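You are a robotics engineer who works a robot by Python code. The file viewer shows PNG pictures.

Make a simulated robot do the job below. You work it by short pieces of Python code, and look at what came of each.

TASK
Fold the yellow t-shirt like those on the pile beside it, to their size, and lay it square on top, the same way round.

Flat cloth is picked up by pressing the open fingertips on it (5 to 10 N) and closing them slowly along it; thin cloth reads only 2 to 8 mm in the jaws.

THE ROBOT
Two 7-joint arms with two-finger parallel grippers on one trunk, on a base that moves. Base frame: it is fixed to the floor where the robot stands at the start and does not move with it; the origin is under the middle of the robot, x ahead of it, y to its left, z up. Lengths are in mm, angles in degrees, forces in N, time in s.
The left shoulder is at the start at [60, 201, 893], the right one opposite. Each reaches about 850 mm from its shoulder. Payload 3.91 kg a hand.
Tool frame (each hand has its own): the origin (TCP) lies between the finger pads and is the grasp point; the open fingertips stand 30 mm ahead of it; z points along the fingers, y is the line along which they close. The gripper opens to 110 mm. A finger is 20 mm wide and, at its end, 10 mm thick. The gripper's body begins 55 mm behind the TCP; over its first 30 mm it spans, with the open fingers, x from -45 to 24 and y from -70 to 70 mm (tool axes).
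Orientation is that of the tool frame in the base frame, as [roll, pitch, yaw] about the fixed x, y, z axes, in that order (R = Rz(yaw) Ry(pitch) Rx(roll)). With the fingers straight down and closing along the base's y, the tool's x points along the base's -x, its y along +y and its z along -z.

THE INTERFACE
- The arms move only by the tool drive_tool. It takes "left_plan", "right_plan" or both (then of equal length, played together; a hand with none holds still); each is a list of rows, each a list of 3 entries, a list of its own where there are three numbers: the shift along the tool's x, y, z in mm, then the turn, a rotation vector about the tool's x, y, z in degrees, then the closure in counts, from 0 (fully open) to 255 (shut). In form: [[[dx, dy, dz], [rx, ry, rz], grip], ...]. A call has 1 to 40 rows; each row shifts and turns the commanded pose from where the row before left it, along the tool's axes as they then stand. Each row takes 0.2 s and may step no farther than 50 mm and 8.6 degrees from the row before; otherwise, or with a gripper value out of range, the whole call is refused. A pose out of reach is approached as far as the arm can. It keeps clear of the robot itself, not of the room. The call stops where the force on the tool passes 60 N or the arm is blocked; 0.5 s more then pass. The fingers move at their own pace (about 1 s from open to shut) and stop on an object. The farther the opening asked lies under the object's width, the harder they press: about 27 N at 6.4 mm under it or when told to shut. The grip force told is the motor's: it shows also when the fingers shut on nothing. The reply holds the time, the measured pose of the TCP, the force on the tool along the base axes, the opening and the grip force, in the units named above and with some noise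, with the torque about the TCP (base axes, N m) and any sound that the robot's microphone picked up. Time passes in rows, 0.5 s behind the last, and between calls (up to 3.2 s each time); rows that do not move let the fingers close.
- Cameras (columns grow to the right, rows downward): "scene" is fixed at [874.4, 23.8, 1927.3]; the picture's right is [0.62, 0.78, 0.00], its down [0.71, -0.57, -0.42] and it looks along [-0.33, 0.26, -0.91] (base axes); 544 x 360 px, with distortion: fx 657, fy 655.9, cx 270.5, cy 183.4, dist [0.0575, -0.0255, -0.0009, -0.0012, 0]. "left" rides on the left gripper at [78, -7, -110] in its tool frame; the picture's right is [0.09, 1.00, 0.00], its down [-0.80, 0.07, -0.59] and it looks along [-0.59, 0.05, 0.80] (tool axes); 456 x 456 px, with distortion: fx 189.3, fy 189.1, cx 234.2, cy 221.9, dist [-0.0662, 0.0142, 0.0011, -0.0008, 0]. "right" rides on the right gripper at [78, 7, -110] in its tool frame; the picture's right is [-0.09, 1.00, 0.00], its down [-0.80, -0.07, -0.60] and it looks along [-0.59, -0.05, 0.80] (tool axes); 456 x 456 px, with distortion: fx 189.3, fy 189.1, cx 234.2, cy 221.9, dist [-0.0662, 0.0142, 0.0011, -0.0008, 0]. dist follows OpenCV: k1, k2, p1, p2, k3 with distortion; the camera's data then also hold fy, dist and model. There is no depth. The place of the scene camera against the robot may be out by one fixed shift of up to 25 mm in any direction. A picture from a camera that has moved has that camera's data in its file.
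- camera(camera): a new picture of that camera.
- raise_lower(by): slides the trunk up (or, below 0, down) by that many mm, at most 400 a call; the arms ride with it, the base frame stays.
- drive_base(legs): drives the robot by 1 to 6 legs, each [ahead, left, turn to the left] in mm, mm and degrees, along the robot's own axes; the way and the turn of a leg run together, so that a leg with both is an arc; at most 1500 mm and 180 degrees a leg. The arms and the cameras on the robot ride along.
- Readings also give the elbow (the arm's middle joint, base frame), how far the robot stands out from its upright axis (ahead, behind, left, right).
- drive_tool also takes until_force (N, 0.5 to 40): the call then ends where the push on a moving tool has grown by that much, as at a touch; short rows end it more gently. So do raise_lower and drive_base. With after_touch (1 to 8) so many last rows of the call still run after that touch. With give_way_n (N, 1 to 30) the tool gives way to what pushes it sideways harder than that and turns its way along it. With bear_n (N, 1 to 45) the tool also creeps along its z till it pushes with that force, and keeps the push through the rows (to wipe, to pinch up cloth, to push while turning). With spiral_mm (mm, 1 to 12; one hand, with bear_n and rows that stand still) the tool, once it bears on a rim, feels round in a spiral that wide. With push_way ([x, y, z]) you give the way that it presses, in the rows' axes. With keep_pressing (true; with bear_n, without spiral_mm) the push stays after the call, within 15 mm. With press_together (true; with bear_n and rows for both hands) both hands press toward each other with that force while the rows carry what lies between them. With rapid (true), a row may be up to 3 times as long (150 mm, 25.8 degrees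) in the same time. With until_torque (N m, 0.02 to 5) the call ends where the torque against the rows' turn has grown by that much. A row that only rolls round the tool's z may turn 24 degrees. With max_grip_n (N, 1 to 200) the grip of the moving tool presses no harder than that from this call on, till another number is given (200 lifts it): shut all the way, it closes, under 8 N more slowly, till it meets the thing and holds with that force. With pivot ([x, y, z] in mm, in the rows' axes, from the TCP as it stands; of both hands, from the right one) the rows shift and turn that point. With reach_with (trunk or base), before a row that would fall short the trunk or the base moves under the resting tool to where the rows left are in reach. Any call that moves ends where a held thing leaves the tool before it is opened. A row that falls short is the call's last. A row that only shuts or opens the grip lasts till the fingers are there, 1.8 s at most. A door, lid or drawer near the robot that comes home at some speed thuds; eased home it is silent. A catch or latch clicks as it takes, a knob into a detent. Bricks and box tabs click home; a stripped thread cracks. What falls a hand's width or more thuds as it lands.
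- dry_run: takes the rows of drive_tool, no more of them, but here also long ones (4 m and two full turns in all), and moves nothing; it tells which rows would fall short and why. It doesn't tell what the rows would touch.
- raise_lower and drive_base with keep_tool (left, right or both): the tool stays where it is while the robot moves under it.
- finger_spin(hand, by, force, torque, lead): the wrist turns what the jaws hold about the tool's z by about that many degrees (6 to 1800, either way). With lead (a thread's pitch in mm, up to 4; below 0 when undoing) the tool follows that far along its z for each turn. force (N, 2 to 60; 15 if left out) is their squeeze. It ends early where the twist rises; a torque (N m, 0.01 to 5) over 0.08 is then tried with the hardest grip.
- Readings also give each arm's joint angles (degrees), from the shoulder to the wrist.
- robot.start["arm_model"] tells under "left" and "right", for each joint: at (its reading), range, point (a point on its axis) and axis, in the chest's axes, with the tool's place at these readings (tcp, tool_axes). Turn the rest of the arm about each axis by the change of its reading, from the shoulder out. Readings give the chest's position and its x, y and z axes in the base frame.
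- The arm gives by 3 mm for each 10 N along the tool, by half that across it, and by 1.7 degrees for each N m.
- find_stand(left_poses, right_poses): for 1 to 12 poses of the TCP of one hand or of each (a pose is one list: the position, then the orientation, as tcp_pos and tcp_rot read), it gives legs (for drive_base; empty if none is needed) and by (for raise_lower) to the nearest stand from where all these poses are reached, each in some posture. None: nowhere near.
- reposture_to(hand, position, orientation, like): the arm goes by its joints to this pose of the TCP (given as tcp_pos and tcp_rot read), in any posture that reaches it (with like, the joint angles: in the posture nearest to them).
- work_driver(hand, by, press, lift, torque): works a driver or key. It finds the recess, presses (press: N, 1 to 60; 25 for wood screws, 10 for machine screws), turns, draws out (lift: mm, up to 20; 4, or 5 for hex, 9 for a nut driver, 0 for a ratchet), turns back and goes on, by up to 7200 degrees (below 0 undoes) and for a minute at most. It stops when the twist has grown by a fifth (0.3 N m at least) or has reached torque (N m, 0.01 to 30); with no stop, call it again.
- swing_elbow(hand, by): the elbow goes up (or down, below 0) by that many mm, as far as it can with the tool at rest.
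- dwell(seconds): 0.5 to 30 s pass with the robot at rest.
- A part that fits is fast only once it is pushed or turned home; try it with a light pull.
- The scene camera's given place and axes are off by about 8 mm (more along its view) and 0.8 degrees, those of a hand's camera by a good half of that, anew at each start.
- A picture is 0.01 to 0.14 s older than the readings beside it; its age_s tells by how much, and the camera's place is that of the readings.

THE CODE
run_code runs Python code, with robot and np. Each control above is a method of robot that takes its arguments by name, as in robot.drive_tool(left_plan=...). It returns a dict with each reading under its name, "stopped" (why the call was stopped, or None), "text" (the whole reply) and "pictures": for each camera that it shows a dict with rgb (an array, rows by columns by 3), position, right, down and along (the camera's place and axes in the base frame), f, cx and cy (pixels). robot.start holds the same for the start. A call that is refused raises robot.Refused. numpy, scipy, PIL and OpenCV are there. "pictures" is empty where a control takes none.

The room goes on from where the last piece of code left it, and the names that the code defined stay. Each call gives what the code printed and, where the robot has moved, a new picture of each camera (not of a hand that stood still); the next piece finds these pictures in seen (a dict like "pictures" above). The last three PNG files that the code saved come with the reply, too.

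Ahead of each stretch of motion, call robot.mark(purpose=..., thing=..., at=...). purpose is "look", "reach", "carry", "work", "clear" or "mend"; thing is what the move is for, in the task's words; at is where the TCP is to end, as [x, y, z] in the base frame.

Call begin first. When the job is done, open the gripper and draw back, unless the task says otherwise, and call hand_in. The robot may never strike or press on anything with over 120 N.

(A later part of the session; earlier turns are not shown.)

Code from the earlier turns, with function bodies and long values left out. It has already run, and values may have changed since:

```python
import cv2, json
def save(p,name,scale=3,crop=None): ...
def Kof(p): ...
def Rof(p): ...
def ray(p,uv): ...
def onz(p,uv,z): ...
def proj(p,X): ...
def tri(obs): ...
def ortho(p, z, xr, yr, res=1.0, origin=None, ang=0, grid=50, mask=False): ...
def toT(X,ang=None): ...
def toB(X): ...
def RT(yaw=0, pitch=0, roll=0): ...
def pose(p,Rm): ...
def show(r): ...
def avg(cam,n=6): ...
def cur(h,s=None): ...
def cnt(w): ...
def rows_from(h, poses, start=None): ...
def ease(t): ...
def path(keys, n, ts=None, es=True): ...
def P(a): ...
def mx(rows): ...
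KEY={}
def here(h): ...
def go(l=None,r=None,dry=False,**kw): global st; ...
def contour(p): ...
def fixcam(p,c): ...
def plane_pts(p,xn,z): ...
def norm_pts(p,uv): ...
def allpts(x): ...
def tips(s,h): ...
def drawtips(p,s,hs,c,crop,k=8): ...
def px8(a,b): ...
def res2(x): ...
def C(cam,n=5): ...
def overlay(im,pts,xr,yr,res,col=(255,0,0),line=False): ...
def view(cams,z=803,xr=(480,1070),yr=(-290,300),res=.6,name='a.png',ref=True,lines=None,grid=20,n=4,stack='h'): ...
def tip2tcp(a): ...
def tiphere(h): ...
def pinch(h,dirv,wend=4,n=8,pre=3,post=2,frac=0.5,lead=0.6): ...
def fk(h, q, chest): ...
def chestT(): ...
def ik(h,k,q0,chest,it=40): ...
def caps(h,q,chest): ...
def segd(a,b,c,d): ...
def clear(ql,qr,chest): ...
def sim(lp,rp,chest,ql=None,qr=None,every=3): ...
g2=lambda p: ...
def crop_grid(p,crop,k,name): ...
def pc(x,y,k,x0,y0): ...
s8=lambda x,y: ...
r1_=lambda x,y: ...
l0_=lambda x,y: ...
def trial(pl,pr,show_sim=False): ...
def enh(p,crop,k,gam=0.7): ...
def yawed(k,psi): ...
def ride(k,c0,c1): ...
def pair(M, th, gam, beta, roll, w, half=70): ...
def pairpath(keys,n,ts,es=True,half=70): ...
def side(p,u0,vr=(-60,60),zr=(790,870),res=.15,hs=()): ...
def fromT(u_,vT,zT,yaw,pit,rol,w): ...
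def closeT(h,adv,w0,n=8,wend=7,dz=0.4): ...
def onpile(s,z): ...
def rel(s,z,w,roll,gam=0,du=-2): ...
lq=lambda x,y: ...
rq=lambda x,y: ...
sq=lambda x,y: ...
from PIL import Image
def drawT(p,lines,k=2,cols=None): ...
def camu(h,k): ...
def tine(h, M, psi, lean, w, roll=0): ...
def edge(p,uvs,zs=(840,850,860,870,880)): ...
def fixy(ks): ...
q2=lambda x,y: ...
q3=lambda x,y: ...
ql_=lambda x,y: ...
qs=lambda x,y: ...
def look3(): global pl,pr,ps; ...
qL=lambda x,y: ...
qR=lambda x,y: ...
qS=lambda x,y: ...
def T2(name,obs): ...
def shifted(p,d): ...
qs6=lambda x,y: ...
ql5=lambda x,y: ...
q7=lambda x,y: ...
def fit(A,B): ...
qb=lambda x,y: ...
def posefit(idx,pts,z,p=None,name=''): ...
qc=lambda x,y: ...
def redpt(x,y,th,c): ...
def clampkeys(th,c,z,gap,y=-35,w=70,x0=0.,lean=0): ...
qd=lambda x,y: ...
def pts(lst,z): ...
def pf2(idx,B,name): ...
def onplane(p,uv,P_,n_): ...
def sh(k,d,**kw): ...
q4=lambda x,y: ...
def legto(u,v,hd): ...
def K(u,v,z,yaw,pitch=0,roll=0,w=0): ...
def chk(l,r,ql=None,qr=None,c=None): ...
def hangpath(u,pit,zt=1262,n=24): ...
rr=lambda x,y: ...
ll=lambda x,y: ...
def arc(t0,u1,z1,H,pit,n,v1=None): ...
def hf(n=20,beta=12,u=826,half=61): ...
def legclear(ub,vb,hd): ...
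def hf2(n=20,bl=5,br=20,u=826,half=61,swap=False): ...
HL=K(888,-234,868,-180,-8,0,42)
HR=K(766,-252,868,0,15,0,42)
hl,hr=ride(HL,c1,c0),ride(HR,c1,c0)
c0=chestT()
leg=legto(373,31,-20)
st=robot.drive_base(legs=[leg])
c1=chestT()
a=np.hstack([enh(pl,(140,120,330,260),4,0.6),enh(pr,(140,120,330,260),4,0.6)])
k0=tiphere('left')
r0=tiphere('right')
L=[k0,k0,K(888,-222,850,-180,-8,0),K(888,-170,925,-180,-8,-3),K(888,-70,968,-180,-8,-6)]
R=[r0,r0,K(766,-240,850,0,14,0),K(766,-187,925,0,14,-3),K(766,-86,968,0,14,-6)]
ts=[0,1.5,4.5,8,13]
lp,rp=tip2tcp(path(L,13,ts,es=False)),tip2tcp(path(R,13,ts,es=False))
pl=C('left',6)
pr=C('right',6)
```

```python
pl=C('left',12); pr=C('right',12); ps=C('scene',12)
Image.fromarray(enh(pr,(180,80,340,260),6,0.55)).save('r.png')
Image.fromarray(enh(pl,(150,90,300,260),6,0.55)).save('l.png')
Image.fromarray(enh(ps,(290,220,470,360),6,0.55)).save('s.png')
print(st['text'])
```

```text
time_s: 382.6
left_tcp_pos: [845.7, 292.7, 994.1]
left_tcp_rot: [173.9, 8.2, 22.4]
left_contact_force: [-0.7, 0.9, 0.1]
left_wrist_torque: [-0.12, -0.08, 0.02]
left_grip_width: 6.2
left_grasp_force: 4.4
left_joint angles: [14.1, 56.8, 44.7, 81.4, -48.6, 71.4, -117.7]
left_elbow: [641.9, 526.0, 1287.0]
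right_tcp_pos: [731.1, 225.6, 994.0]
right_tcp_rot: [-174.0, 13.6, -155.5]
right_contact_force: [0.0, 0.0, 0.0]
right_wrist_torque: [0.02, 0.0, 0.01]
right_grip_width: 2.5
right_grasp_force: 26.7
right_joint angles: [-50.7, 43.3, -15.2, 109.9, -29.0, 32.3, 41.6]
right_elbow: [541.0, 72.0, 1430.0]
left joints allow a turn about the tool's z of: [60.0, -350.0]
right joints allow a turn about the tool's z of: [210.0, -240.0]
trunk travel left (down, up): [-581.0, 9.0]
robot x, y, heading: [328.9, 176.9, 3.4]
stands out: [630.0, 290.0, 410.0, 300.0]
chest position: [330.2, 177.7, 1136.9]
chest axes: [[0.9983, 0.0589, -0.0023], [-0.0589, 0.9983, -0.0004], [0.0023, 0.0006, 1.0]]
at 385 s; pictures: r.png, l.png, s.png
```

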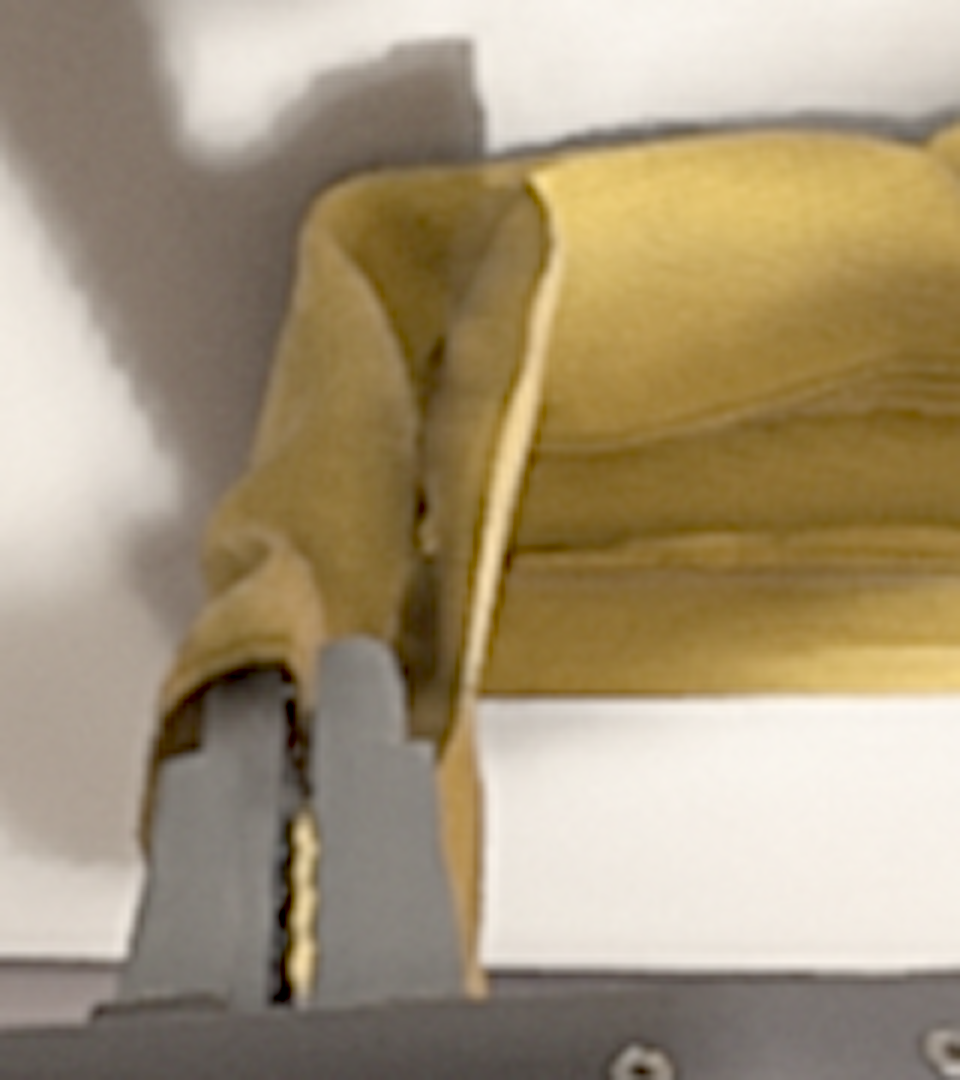

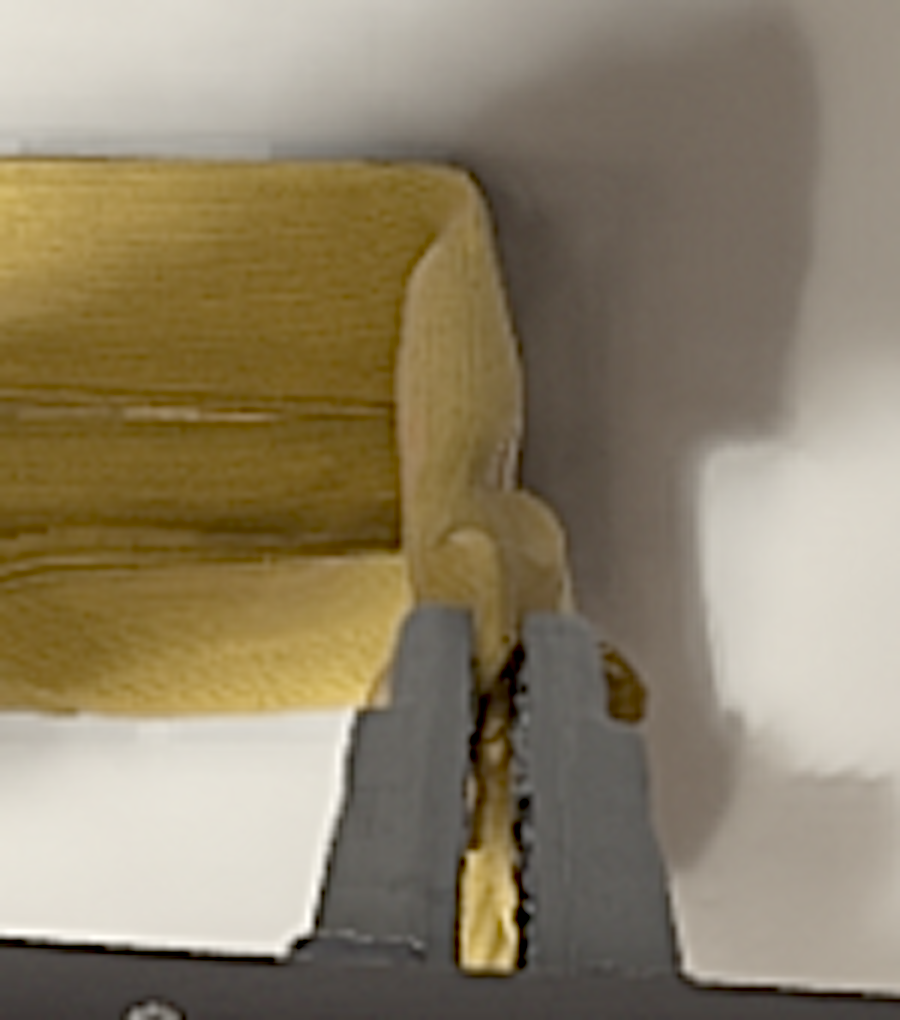

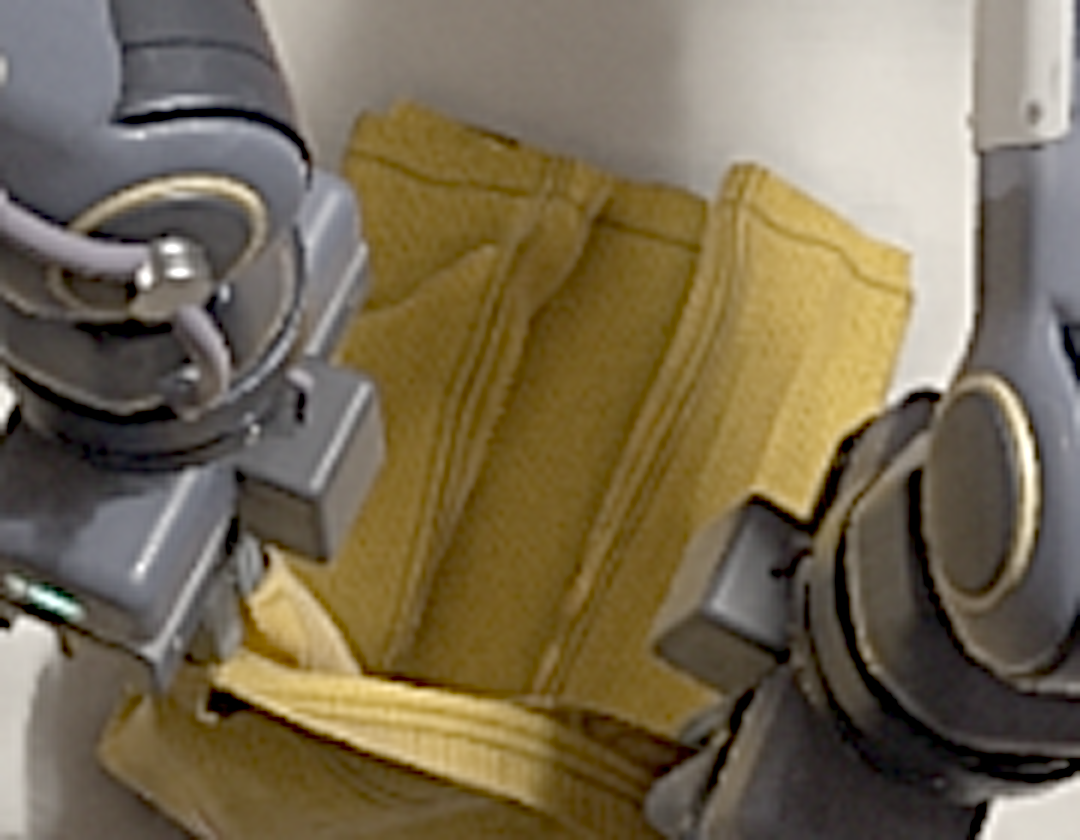

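```python
rr=lambda x,y:pc(x,y,6,180,80); ll=lambda x,y:pc(x,y,6,150,90); ss=lambda x,y:pc(x,y,6,290,220)
zs=(805,830,860,890,920,950)
edge(pr,[rr(535,180),rr(555,250),rr(520,420),rr(470,690),rr(315,215),rr(425,450),rr(480,990)],zs)
print();edge(ps,[ss(270,555),ss(360,675),ss(310,595),ss(100,745)],zs)
print();edge(pl,[ll(365,705),ll(470,180),ll(400,400)],zs)
print(toT(pr['position']),toT(pl['position']))
# draw the right camera's sleeve-edge rays into the other views
im=enh(ps,(290,220,470,360),6,0.55).copy();im2=enh(pl,(150,90,300,260),6,0.55).copy()
for uv,col in ((rr(535,180),(255,0,0)),(rr(520,420),(0,255,0)),(rr(470,690),(0,0,255))):
    for z in range(805,961,15):
        X=onz(pr,uv,z)
        for I,p,o in ((im,ps,(290,220)),(im2,pl,(150,90))):
            q=(proj(p,X)[0]-o+.5)*6;cv2.circle(I,tuple(int(a) for a in q),4,col,-1)
Image.fromarray(im).save('s.png');Image.fromarray(im2).save('l.png')
```

```text
(268.75, 109.58333333333333) [(754, -47), (745, -49), (735, -51), (724, -52), (714, -54), (703, -56)]
(272.0833333333333, 121.25) [(770, -42), (760, -44), (747, -46), (735, -49), (723, -51), (711, -54)]
(266.25, 149.58333333333331) [(814, -49), (800, -50), (783, -52), (766, -53), (749, -55), (732, -57)]
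(257.9166666666667, 194.58333333333331) [(909, -61), (887, -61), (859, -62), (832, -62), (805, -62), (778, -63)]
(232.08333333333334, 115.41666666666666) [(759, -98), (750, -95), (739, -91), (728, -88), (717, -84), (706, -80)]
(250.41666666666669, 154.58333333333331) [(822, -74), (807, -73), (789, -72), (771, -71), (753, -70), (736, -69)]
(259.5833333333333, 244.58333333333334) [(1089, -54), (1050, -55), (1004, -56), (957, -57), (910, -58), (864, -59)]

(334.5833333333333, 312.0833333333333) [(771, -21), (772, -28), (773, -36), (773, -45), (774, -53), (775, -61)]
(349.5833333333333, 332.0833333333333) [(807, -39), (807, -46), (807, -54), (807, -62), (807, -70), (807, -78)]
(341.25, 318.75) [(786, -26), (786, -33), (787, -41), (787, -49), (788, -57), (788, -66)]
(306.25, 343.75) [(752, -91), (753, -96), (755, -103), (756, -109), (758, -116), (759, -122)]

(210.41666666666666, 207.08333333333331) [(748, -51), (769, -51), (794, -50), (820, -50), (845, -50), (871, -50)]
(227.91666666666669, 119.58333333333333) [(912, -75), (919, -73), (927, -70), (936, -67), (944, -65), (953, -62)]
(216.25, 156.25) [(855, -60), (867, -59), (882, -58), (896, -57), (910, -56), (924, -55)]
[ 656.03891686  -64.25554223 1083.83914339] [ 993.57144944  -49.88467642 1095.34525983]
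at 385 s; pictures: s.png, l.png
```

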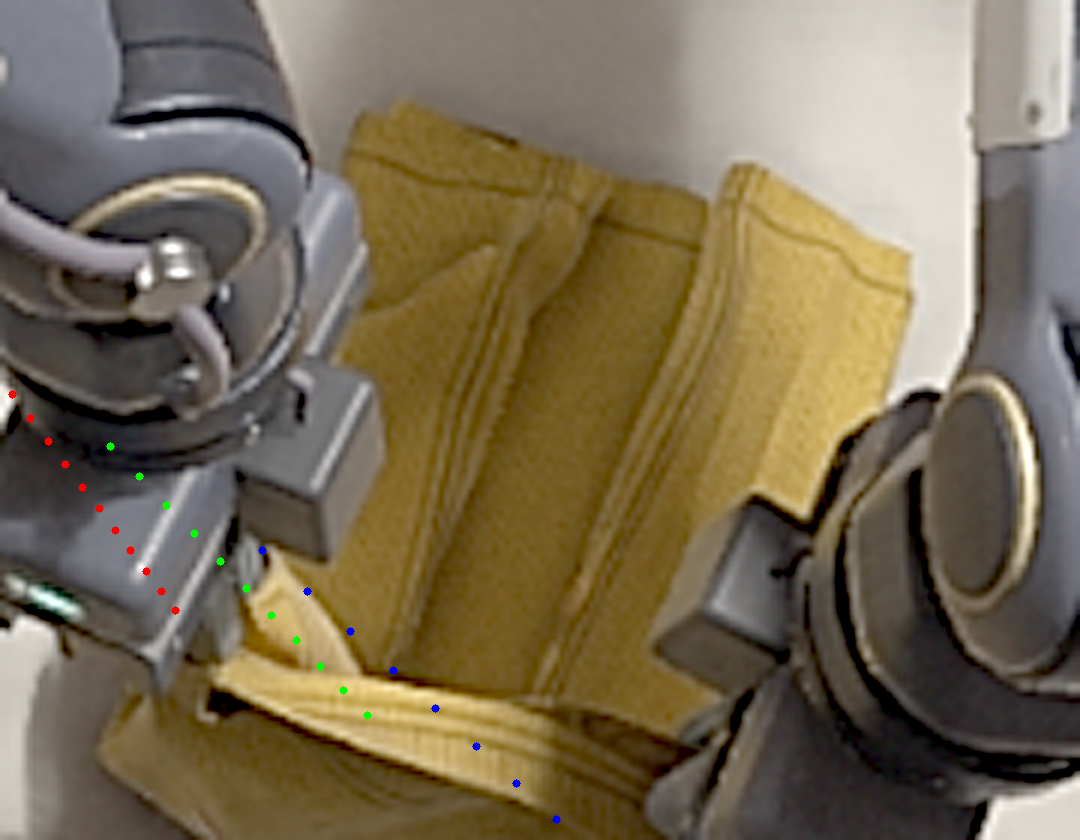

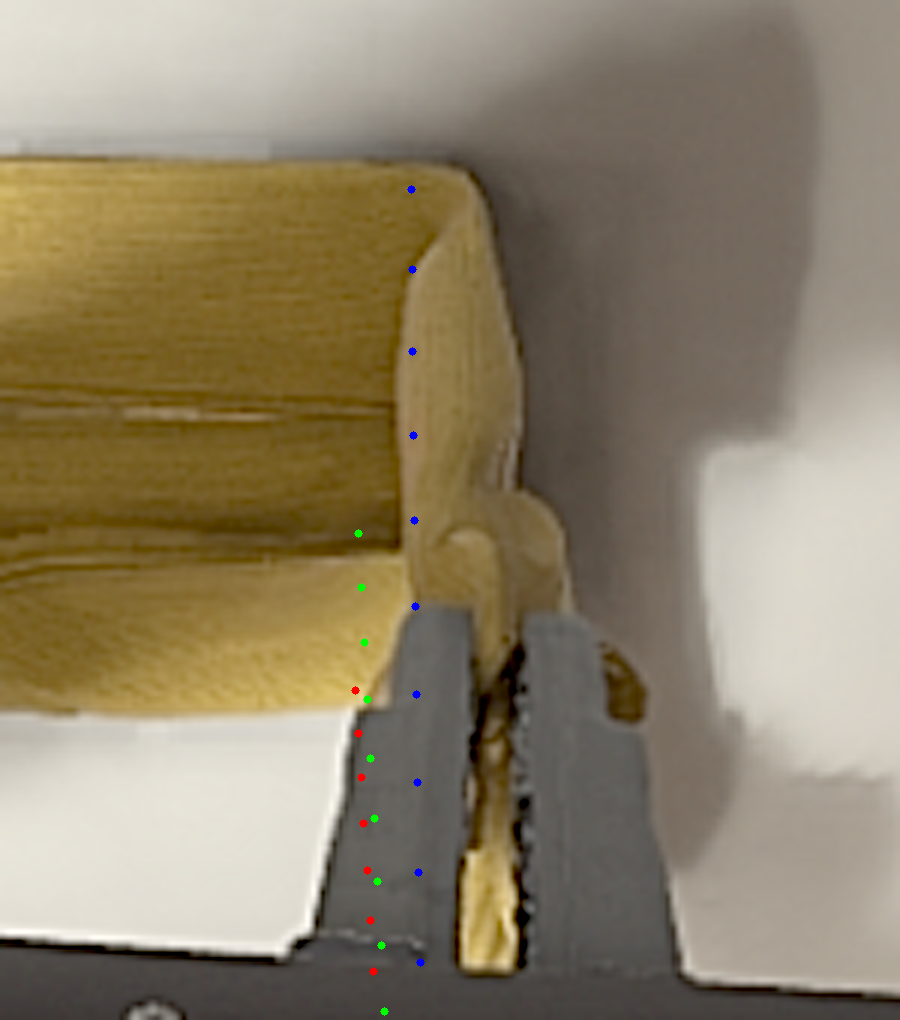

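```python
k0=tiphere('left');r0=tiphere('right');k0[6]=r0[6]=0
L=[k0,K(905,-22,955,-180,-8,-8),K(920,25,925,-180,-6,-10)]
R=[r0,K(784,-35,966,0,14,-8),K(800,15,948,0,16,-10)]
lp,rp=tip2tcp(path(L,8)),tip2tcp(path(R,8))
sim(lp,rp,chestT(),every=4);print(camu('left',lp[-1]))
go(lp,rp)
pl=C('left',10); pr=C('right',10); ps=C('scene',10)
Image.fromarray(np.hstack([enh(pl,(120,80,350,270),4,0.55),enh(pr,(110,80,340,270),4,0.55)])).save('l.png')
```

```text
0 err 0 0 (77, 'wrist', 'wrist') [  15   57   45   82  -49   71 -119] [-52  45 -15 109 -29  33  42]
4 err 0 0 (78, 'wrist', 'wrist') [  25   54   46   85  -49   67 -126] [-57  52 -14  99 -27  39  47]
7 err 0 0 (74, 'fore', 'wrist') [  30   54   45   88  -51   63 -129] [-61  58 -14  94 -27  39  51]
[1012.2066927    54.65543052 1052.87291059]
max step {'left_plan': (np.float64(17.2), np.float64(0.8)), 'right_plan': (np.float64(17.3), np.float64(0.8))}
left T [922.8  29.6 954.6] rot [170.1, 5.9, 22.3] F [-1.1, 0.8, 0.3] w 6.2 g 4.9 q [30.2, 54.0, 45.4, 88.3, -51.2, 62.9, -128.0]
right T [791.1  19.5 976.5] rot [-169.4, 15.6, -153.8] F [0.3, -0.1, 0.0] w 2.5 g 26.7 q [-61.3, 57.3, -14.5, 94.8, -27.5, 39.2, 50.9]
stopped None t 387.5 base [328.9, 176.9, 3.4] chest [329.9, 178.6, 1136.4] trunk [-581.0, 9.0]
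["left joints allow a turn about the tool's z of: [50.0, -360.0]", "right joints allow a turn about the tool's z of: [180.0, -250.0]"]
at 387 s; pictures: scene, right, left, l.png
```

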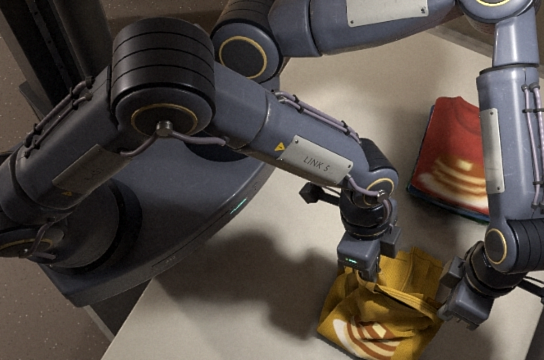

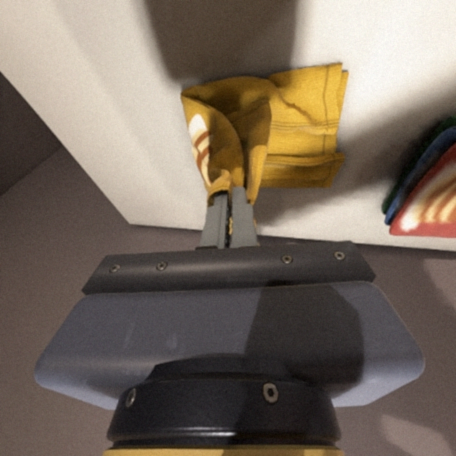

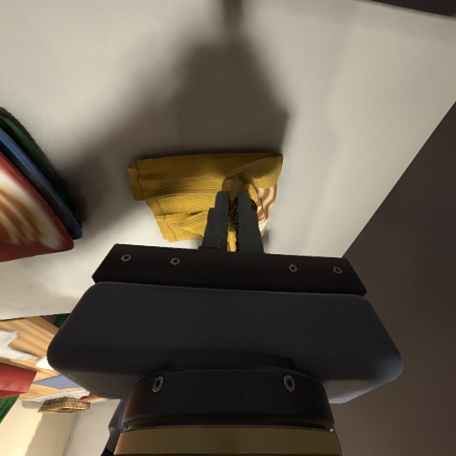

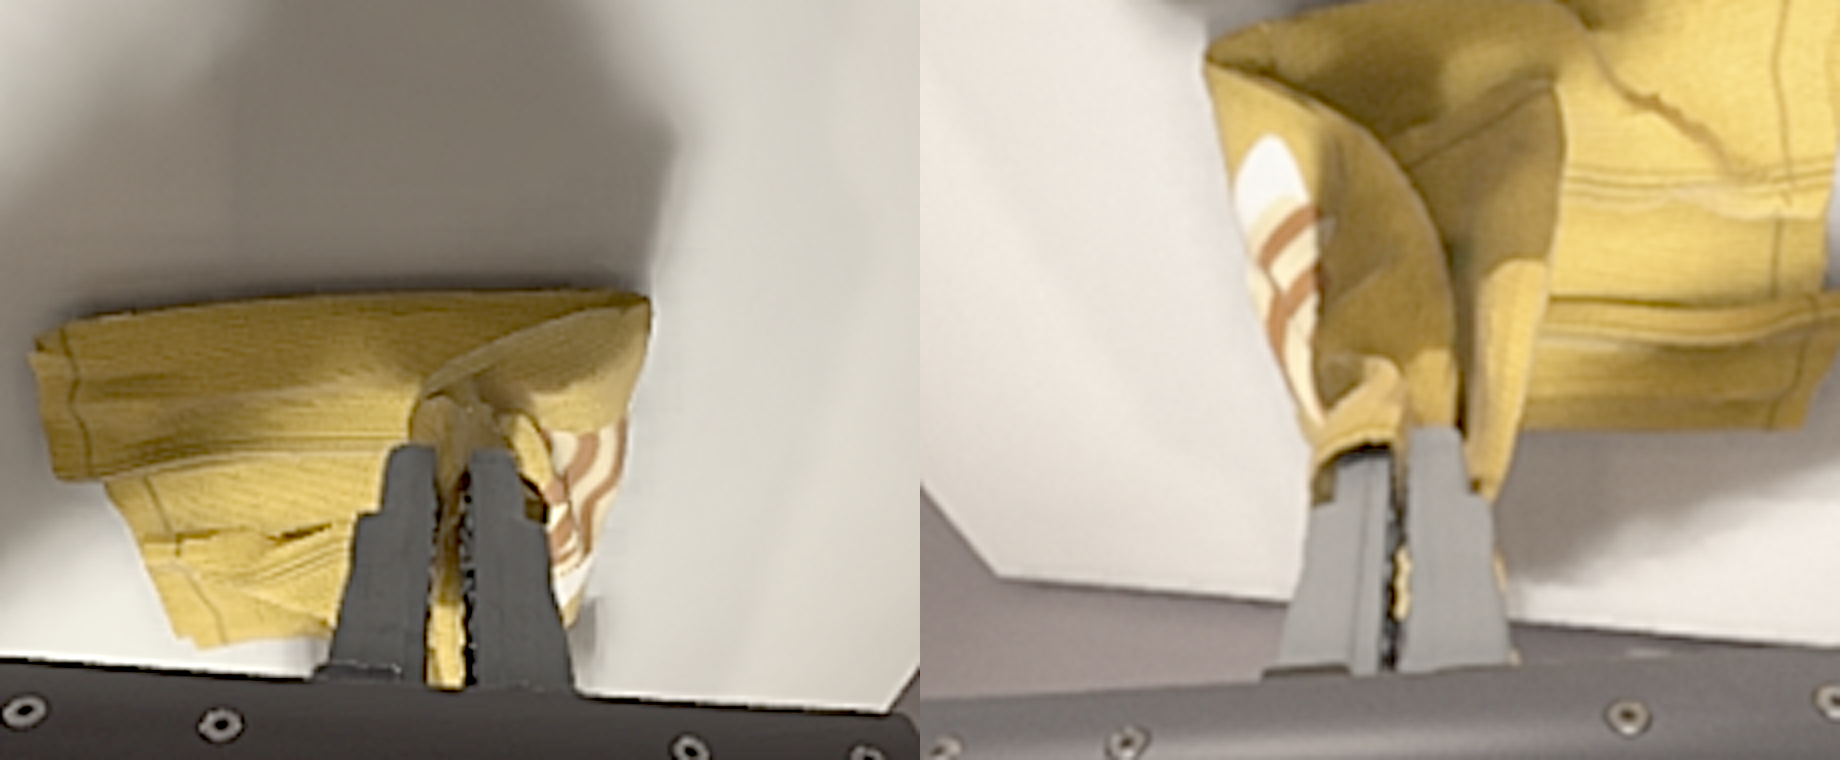

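```python
rr=lambda x,y:pc(x-920,y,4,110,80)
edge(pr,[rr(1555,85),rr(1400,165),rr(1560,200),rr(1205,55),rr(1420,200),(240,76),(340,63),(333,186),(345,155)],(805,815,830,850,880))
Image.fromarray(enh(pr,(170,50,360,210),6,0.5)).save('r.png')
Image.fromarray(enh(ps,(300,230,470,360),6,0.55)).save('s.png')
```

```text
(268.375, 100.875) [(774, 39), (770, 39), (765, 39), (758, 39), (747, 40)]
(229.625, 120.875) [(798, -12), (793, -10), (787, -7), (778, -2), (764, 4)]
(269.625, 129.625) [(810, 42), (805, 42), (798, 42), (788, 42), (773, 42)]
(180.875, 93.375) [(762, -71), (759, -67), (754, -60), (748, -51), (739, -38)]
(234.625, 129.625) [(810, -6), (805, -4), (798, -1), (788, 3), (773, 8)]
(240, 76) [(747, 5), (744, 7), (740, 9), (735, 12), (728, 16)]
(340, 63) [(737, 110), (735, 108), (732, 104), (728, 98), (721, 91)]
(333, 186) [(904, 153), (896, 149), (883, 142), (865, 134), (839, 121)]
(345, 155) [(845, 152), (839, 148), (829, 141), (817, 133), (798, 120)]
at 387 s; pictures: r.png, s.png
```

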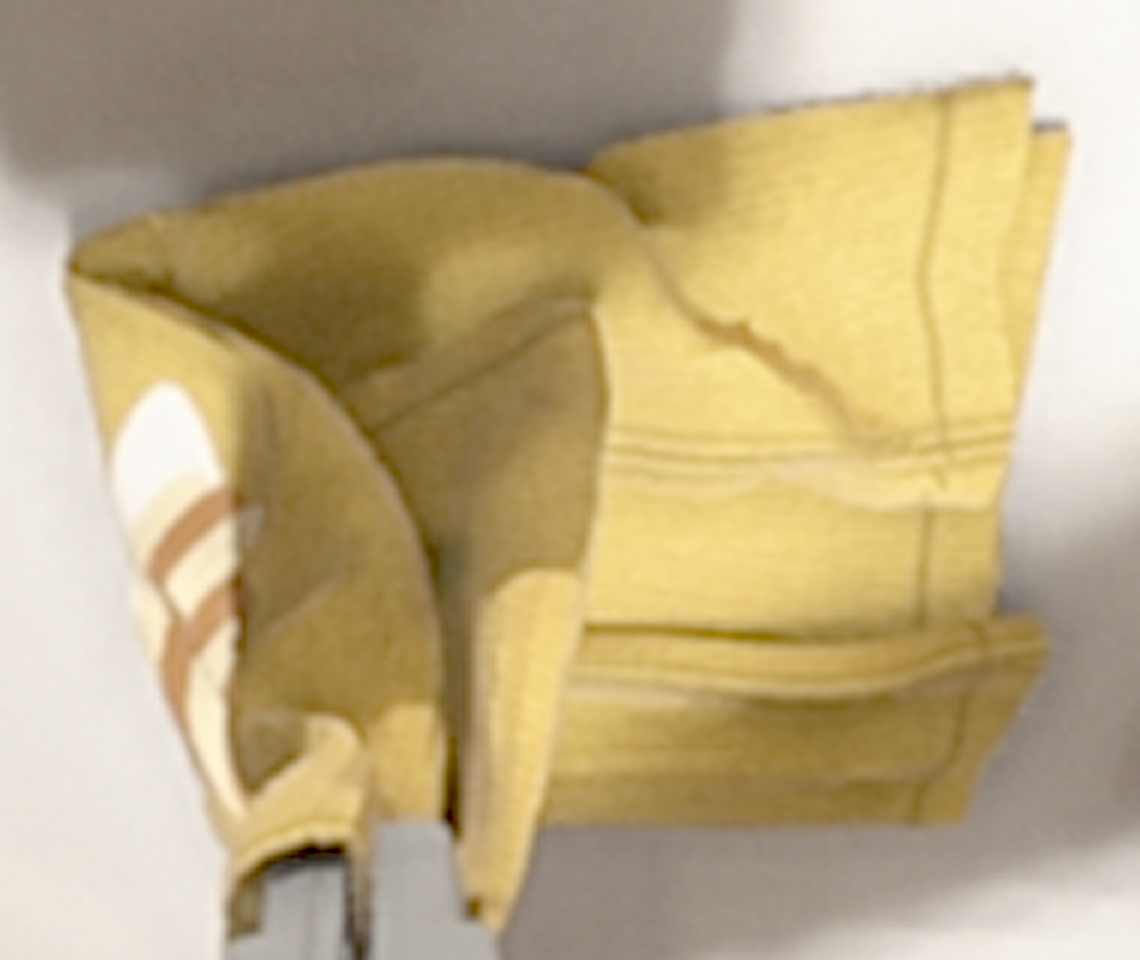

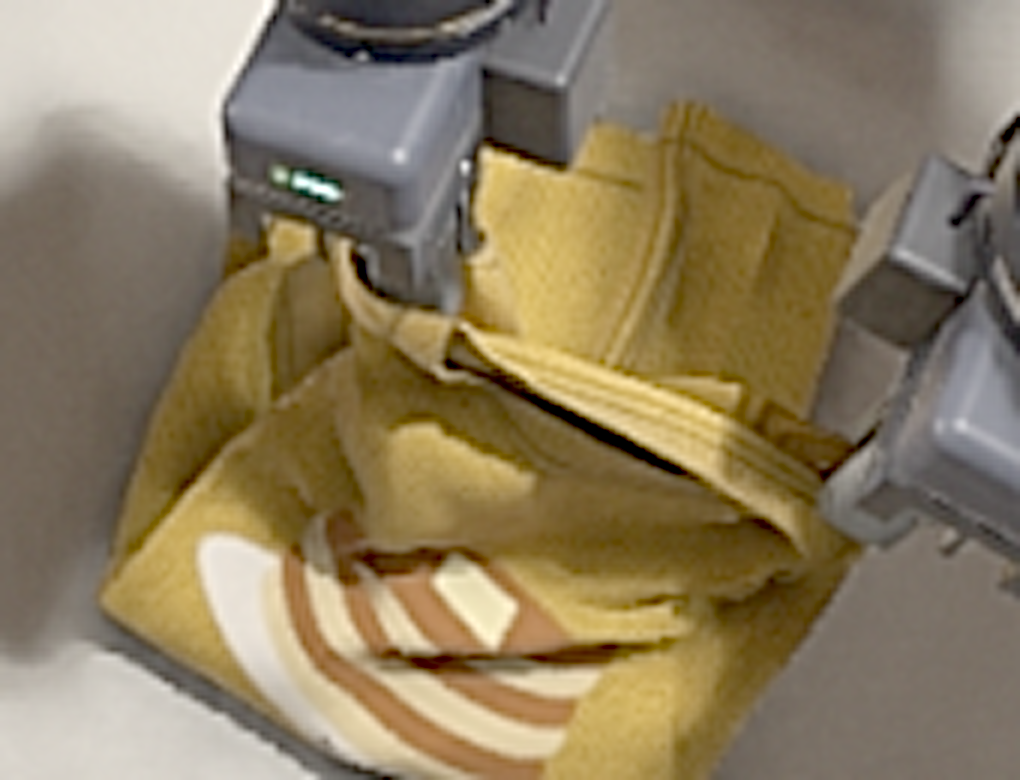

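```python
view([pl,pr,ps],z=808,xr=(700,960),yr=(-110,180),res=.5,name='a.png',ref=False)
```

```text
at 387 s; pictures: a.png
```

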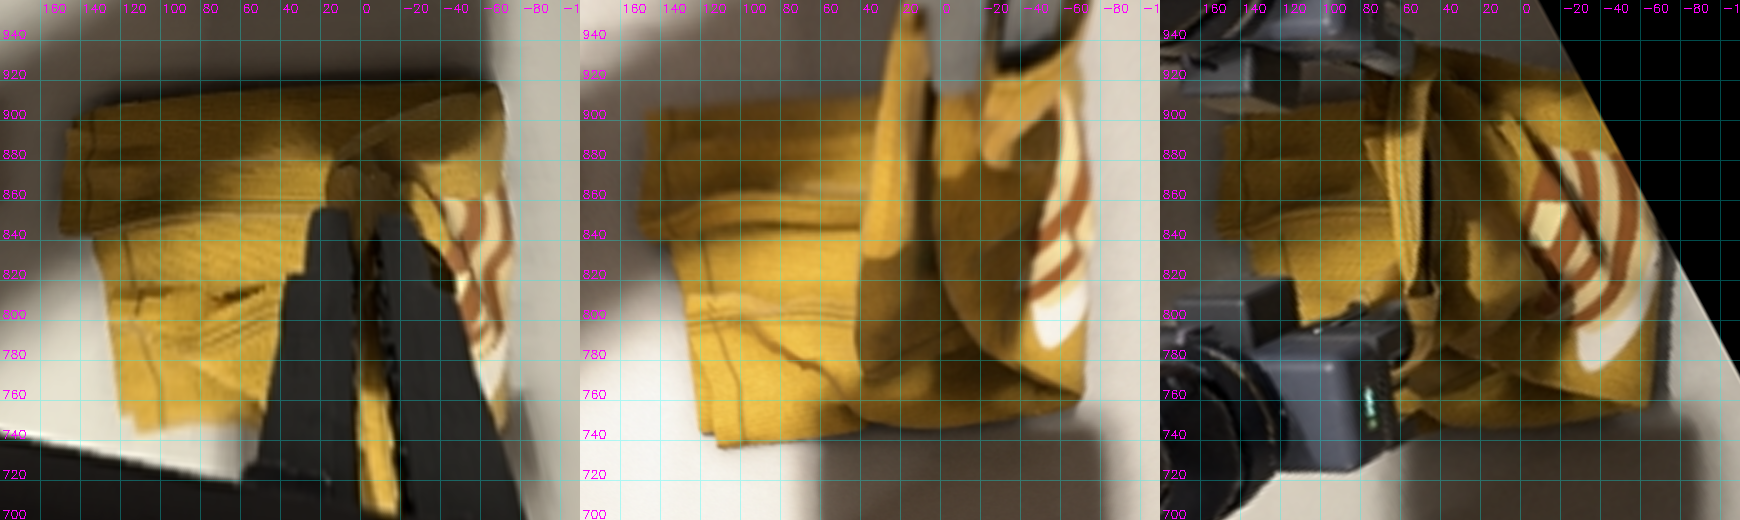

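```python
k0=tiphere('left');r0=tiphere('right');k0[6]=r0[6]=0
L=[k0,K(890,48,918,-180,-8,-12),K(883,92,872,-180,-8,-16),K(885,113,823,-180,-8,-20)]
R=[r0,K(766,30,930,0,15,-12),K(760,68,876,0,15,-16),K(763,88,823,0,14,-20)]
ts=[0,1,2.2,3.3]
lp,rp=tip2tcp(path(L,13,ts)),tip2tcp(path(R,13,ts))
sim(lp,rp,chestT(),every=4)
d=go(lp,rp,dry=True)
if 'every row' in d['text']:
    go(lp,rp)
    pl=C('left',10); pr=C('right',10); ps=C('scene',10)
    view([pl,pr,ps],z=815,xr=(700,960),yr=(-110,180),res=.5,name='a.png',ref=False)
    Image.fromarray(np.hstack([enh(pl,(130,100,420,280),3,0.55),enh(pr,(40,100,330,280),3,0.55)])).save('l.png')
```

```text
0 err 0 0 (77, 'fore', 'wrist') [  31   54   46   89  -51   63 -128] [-62  57 -14  95 -27  39  51]
4 err 0 0 (83, 'upper', 'wrist') [  38   52   47   96  -50   59 -131] [-67  61 -15  97 -27  38  57]
8 err 0 0 (63, 'upper', 'fore') [  48   56   46   99  -52   51 -139] [-71  74 -15  88 -26  40  62]
12 err 0 0 (50, 'upper', 'fore') [  52   61   45   97  -54   48 -144] [-71  83 -14  80 -26  44  63]
max step {'left_plan': (np.float64(20.6), np.float64(1.2)), 'right_plan': (np.float64(20.8), np.float64(1.2))}
every row is in reach
max step {'left_plan': (np.float64(20.6), np.float64(1.2)), 'right_plan': (np.float64(20.8), np.float64(1.2))}
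left T [889.1 123.5 851. ] rot [160.0, 7.4, 20.4] F [-1.2, 1.0, 0.8] w 6.4 g 5.6 q [52.1, 60.1, 44.8, 97.4, -54.1, 48.0, -143.7]
right T [756.2  98.5 850.3] rot [-159.6, 13.2, -151.6] F [0.1, 0.2, 0.7] w 2.5 g 26.6 q [-71.5, 82.2, -14.6, 80.9, -25.6, 42.9, 63.0]
stopped None t 390.4 base [328.9, 176.9, 3.4] chest [329.3, 179.6, 1136.6] trunk [-581.0, 9.0]
["left joints allow a turn about the tool's z of: [30.0, -360.0]", "right joints allow a turn about the tool's z of: [110.0, -260.0]"]
at 390 s; pictures: scene, right, left, a.png, l.png
```

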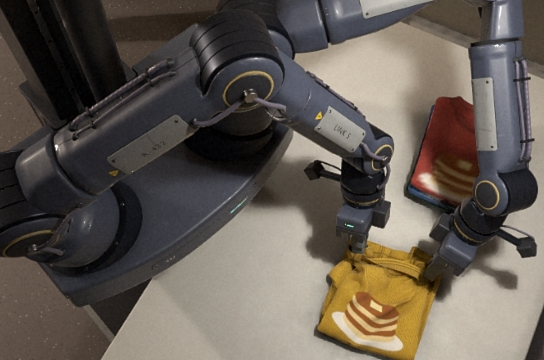

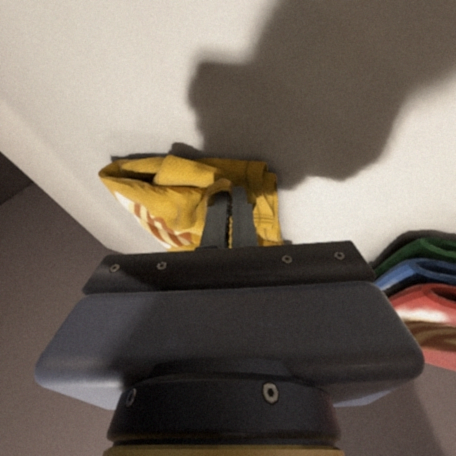

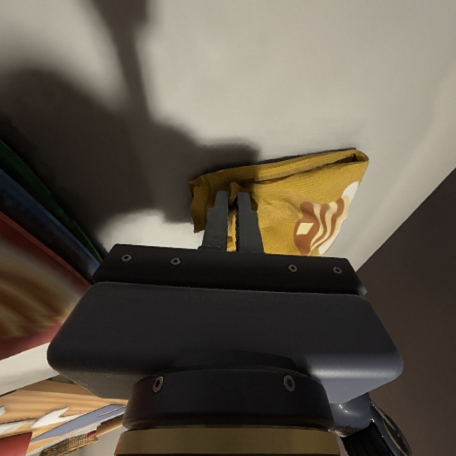

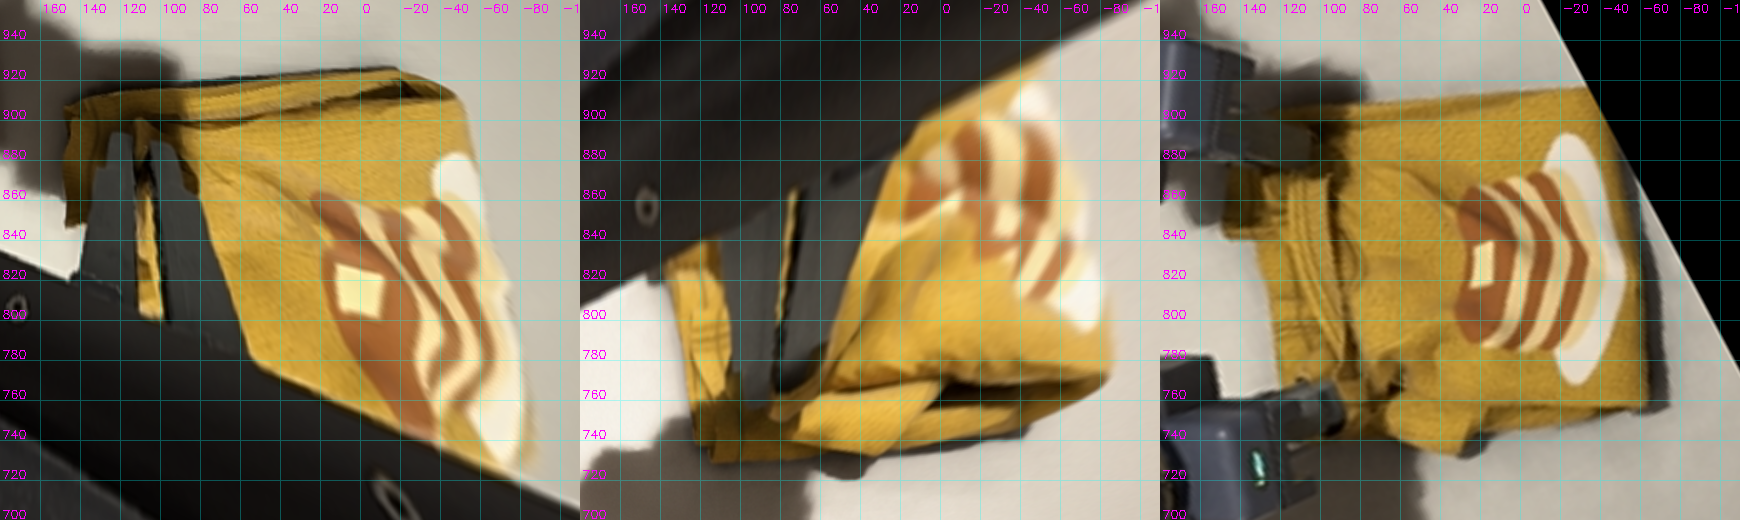

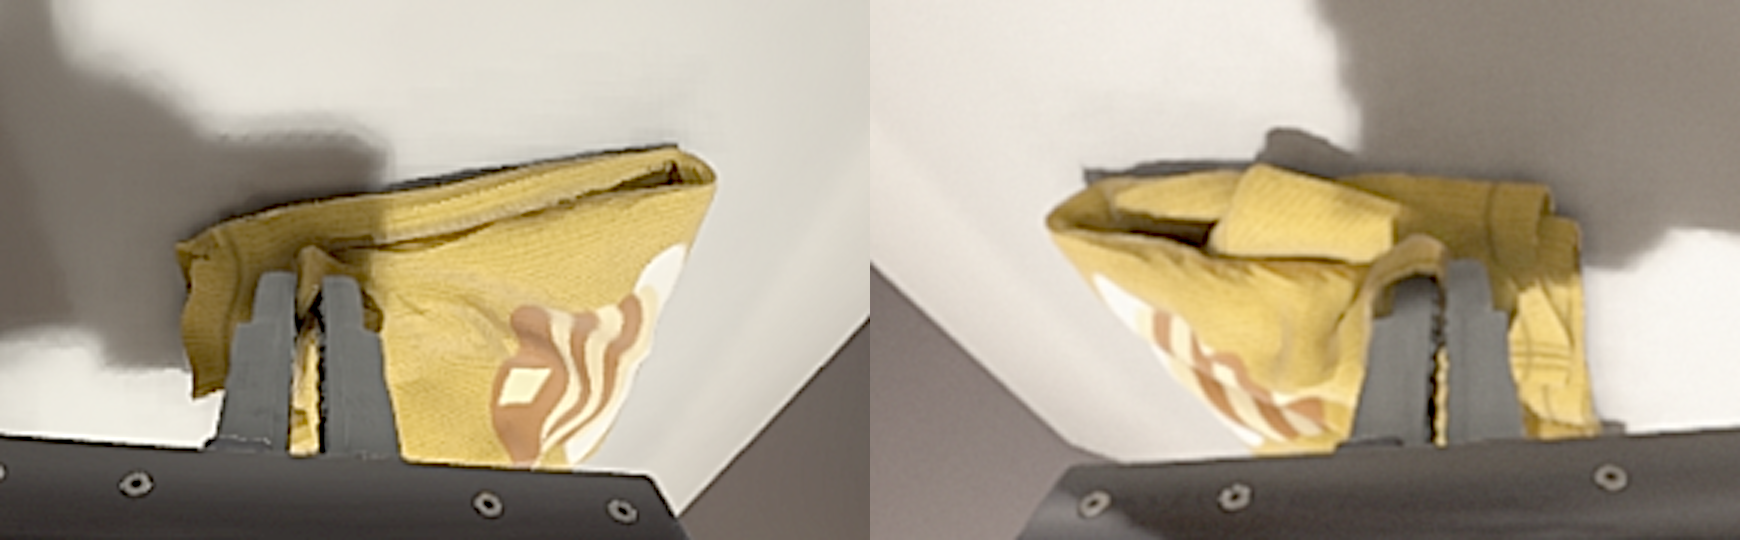

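```python
def cone(al,th,Ln=162,bl=6,br=20,roll=0):
    # al: skew of the fold line, th: lean of the top half from upright toward +v; returns far, near fingertip keys
    a,t=np.radians(al),np.radians(th);d=np.array([np.cos(a),-np.sin(a),0]);m=np.array([np.sin(a),np.cos(a),0]);up=np.sin(t)*m+np.array([0,0,np.cos(t)])
    c=np.array([836,-58,806.]);ax=np.sin(a)*d+np.cos(a)*up;lat=np.cos(a)*d-np.sin(a)*up
    M=c+Ln*ax;F=M+60*lat;N=M-60*lat;psi=np.degrees(np.arctan2(lat[1],lat[0]))
    return yawed(np.r_[F,-180,-bl,roll,0],psi*.8),yawed(np.r_[N,0,br,roll,0],psi*.8)
for al,th,Ln in ((28,5,178),(24,10,178),(15,45,168)):
    F,N=cone(al,th,Ln);print(F.round(),N.round(),camu('left',tip2tcp(F)).round())
    lp=tip2tcp(path([tiphere('left'),F],6));rp=tip2tcp(path([tiphere('right'),N],6));sim(lp,rp,chestT(),every=5)
```

```text
[ 962. -112.  935. -205.   -5.    2.    0.] [871. -58. 991. -26.  18.  -9.   0.] [1049. -144. 1066.]
0 err 0 0 (63, 'upper', 'fore') [  46   60   44   95  -55   50 -141] [-70  79 -16  83 -25  42  63]
5 err 0 0 (1, 'fore', 'wrist') [   2   73   42   51  -57   85 -148] [-53  54 -20  88 -21  40  58]
[ 962.  -88.  942. -203.   -6.    2.    0.] [865. -35. 990. -24.  18.  -8.   0.] [1050. -117. 1073.]
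0 err 0 0 (62, 'upper', 'fore') [  47   60   44   96  -55   50 -141] [-70  79 -16  83 -25  42  63]
5 err 0 0 (9, 'fore', 'wrist') [   5   70   42   56  -57   84 -146] [-55  55 -19  87 -21  40  59]
[ 961.   16.  910. -201.   -6.    2.    0.] [855.  67. 932. -22.  19.  -7.   0.] [1050.  -10. 1041.]
0 err 0 0 (56, 'upper', 'fore') [  48   60   44   96  -55   50 -143] [-70  81 -15  81 -25  43  64]
5 err 0 0 (18, 'fore', 'wrist') [  20   63   42   72  -58   76 -147] [-62  68 -17  80 -19  40  67]
at 390 s; pictures: none, as the robot has not moved
```

```python
k0=tiphere('left');r0=tiphere('right');k0[6]=r0[6]=0
L=[k0,K(885,122,822,-180,-8,-14,22),K(884,136,821,-180,-8,-6,34),K(882,172,818,-180,-8,-3,34),K(882,176,840,-180,-8,0,38),K(884,150,868,-180,-8,0,46)]
R=[r0,K(763,97,822,0,14,-14,22),K(762,111,821,0,14,-6,34),K(759,152,818,0,14,-3,34),K(759,156,840,0,14,0,38),K(760,128,868,0,14,0,46)]
ts=[0,3,5.5,10,12,15]
lp,rp=tip2tcp(path(L,15,ts,es=False)),tip2tcp(path(R,15,ts,es=False))
sim(lp,rp,chestT(),every=3)
d=go(lp,rp,dry=True)
if 'every row' in d['text']:
    robot.mark(purpose='work',thing='yellow t-shirt, lay the shoulders flat',at=list(toB(lp[-1,:3])))
    go(lp,rp)
    pl=C('left',10); pr=C('right',10); ps=C('scene',10)
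    view([pl,pr,ps],z=815,xr=(700,960),yr=(-100,200),res=.5,name='a.png',ref=False)
    Image.fromarray(np.hstack([enh(pl,(150,100,400,280),3.6,0.55),enh(pr,(70,100,320,280),3.6,0.55)])).save('l.png')
    Image.fromarray(enh(ps,(300,220,470,360),6,0.55)).save('s.png')
```

```text
0 err 0 0 (53, 'upper', 'fore') [  51   60   44   97  -55   49 -143] [-71  82 -14  81 -25  42  63]
3 err 0 0 (64, 'upper', 'fore') [  46   58   40   97  -58   51 -136] [-68  79 -13  85 -25  34  63]
6 err 0 0 (65, 'upper', 'fore') [  44   57   37   97  -60   53 -133] [-67  79 -11  85 -24  29  63]
9 err 0 0 (54, 'upper', 'fore') [  45   55   36   98  -61   53 -135] [-68  80  -9  82 -23  30  64]
12 err 0 0 (62, 'upper', 'fore') [  43   51   37   99  -59   58 -133] [-66  75  -8  86 -22  30  62]
14 err 0 0 (72, 'upper', 'wrist') [  40   51   38   98  -58   60 -131] [-65  70  -8  90 -23  29  61]
max step {'left_plan': (np.float64(16.0), np.float64(3.6)), 'right_plan': (np.float64(16.9), np.float64(3.6))}
every row is in reach
max step {'left_plan': (np.float64(16.0), np.float64(3.6)), 'right_plan': (np.float64(16.9), np.float64(3.6))}
left T [888.4 149.7 897.2] rot [179.9, 7.8, 23.5] F [-0.4, 1.1, -0.3] w 46.8 g 0.1 q [39.9, 49.9, 37.4, 99.0, -57.3, 58.9, -130.8]
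right T [752.5 128.  897.3] rot [-179.6, 14.1, -157.0] F [0.1, 0.6, 0.0] w 46.5 g 0.1 q [-65.1, 70.0, -7.9, 90.1, -24.5, 29.5, 62.3]
stopped None t 393.8 base [328.9, 176.9, 3.4] chest [329.6, 179.1, 1136.3] trunk [-581.0, 9.0]
["left joints allow a turn about the tool's z of: [50.0, -360.0]", "right joints allow a turn about the tool's z of: [160.0, -260.0]"]
at 395 s; pictures: scene, right, left, a.png, l.png, s.png
```

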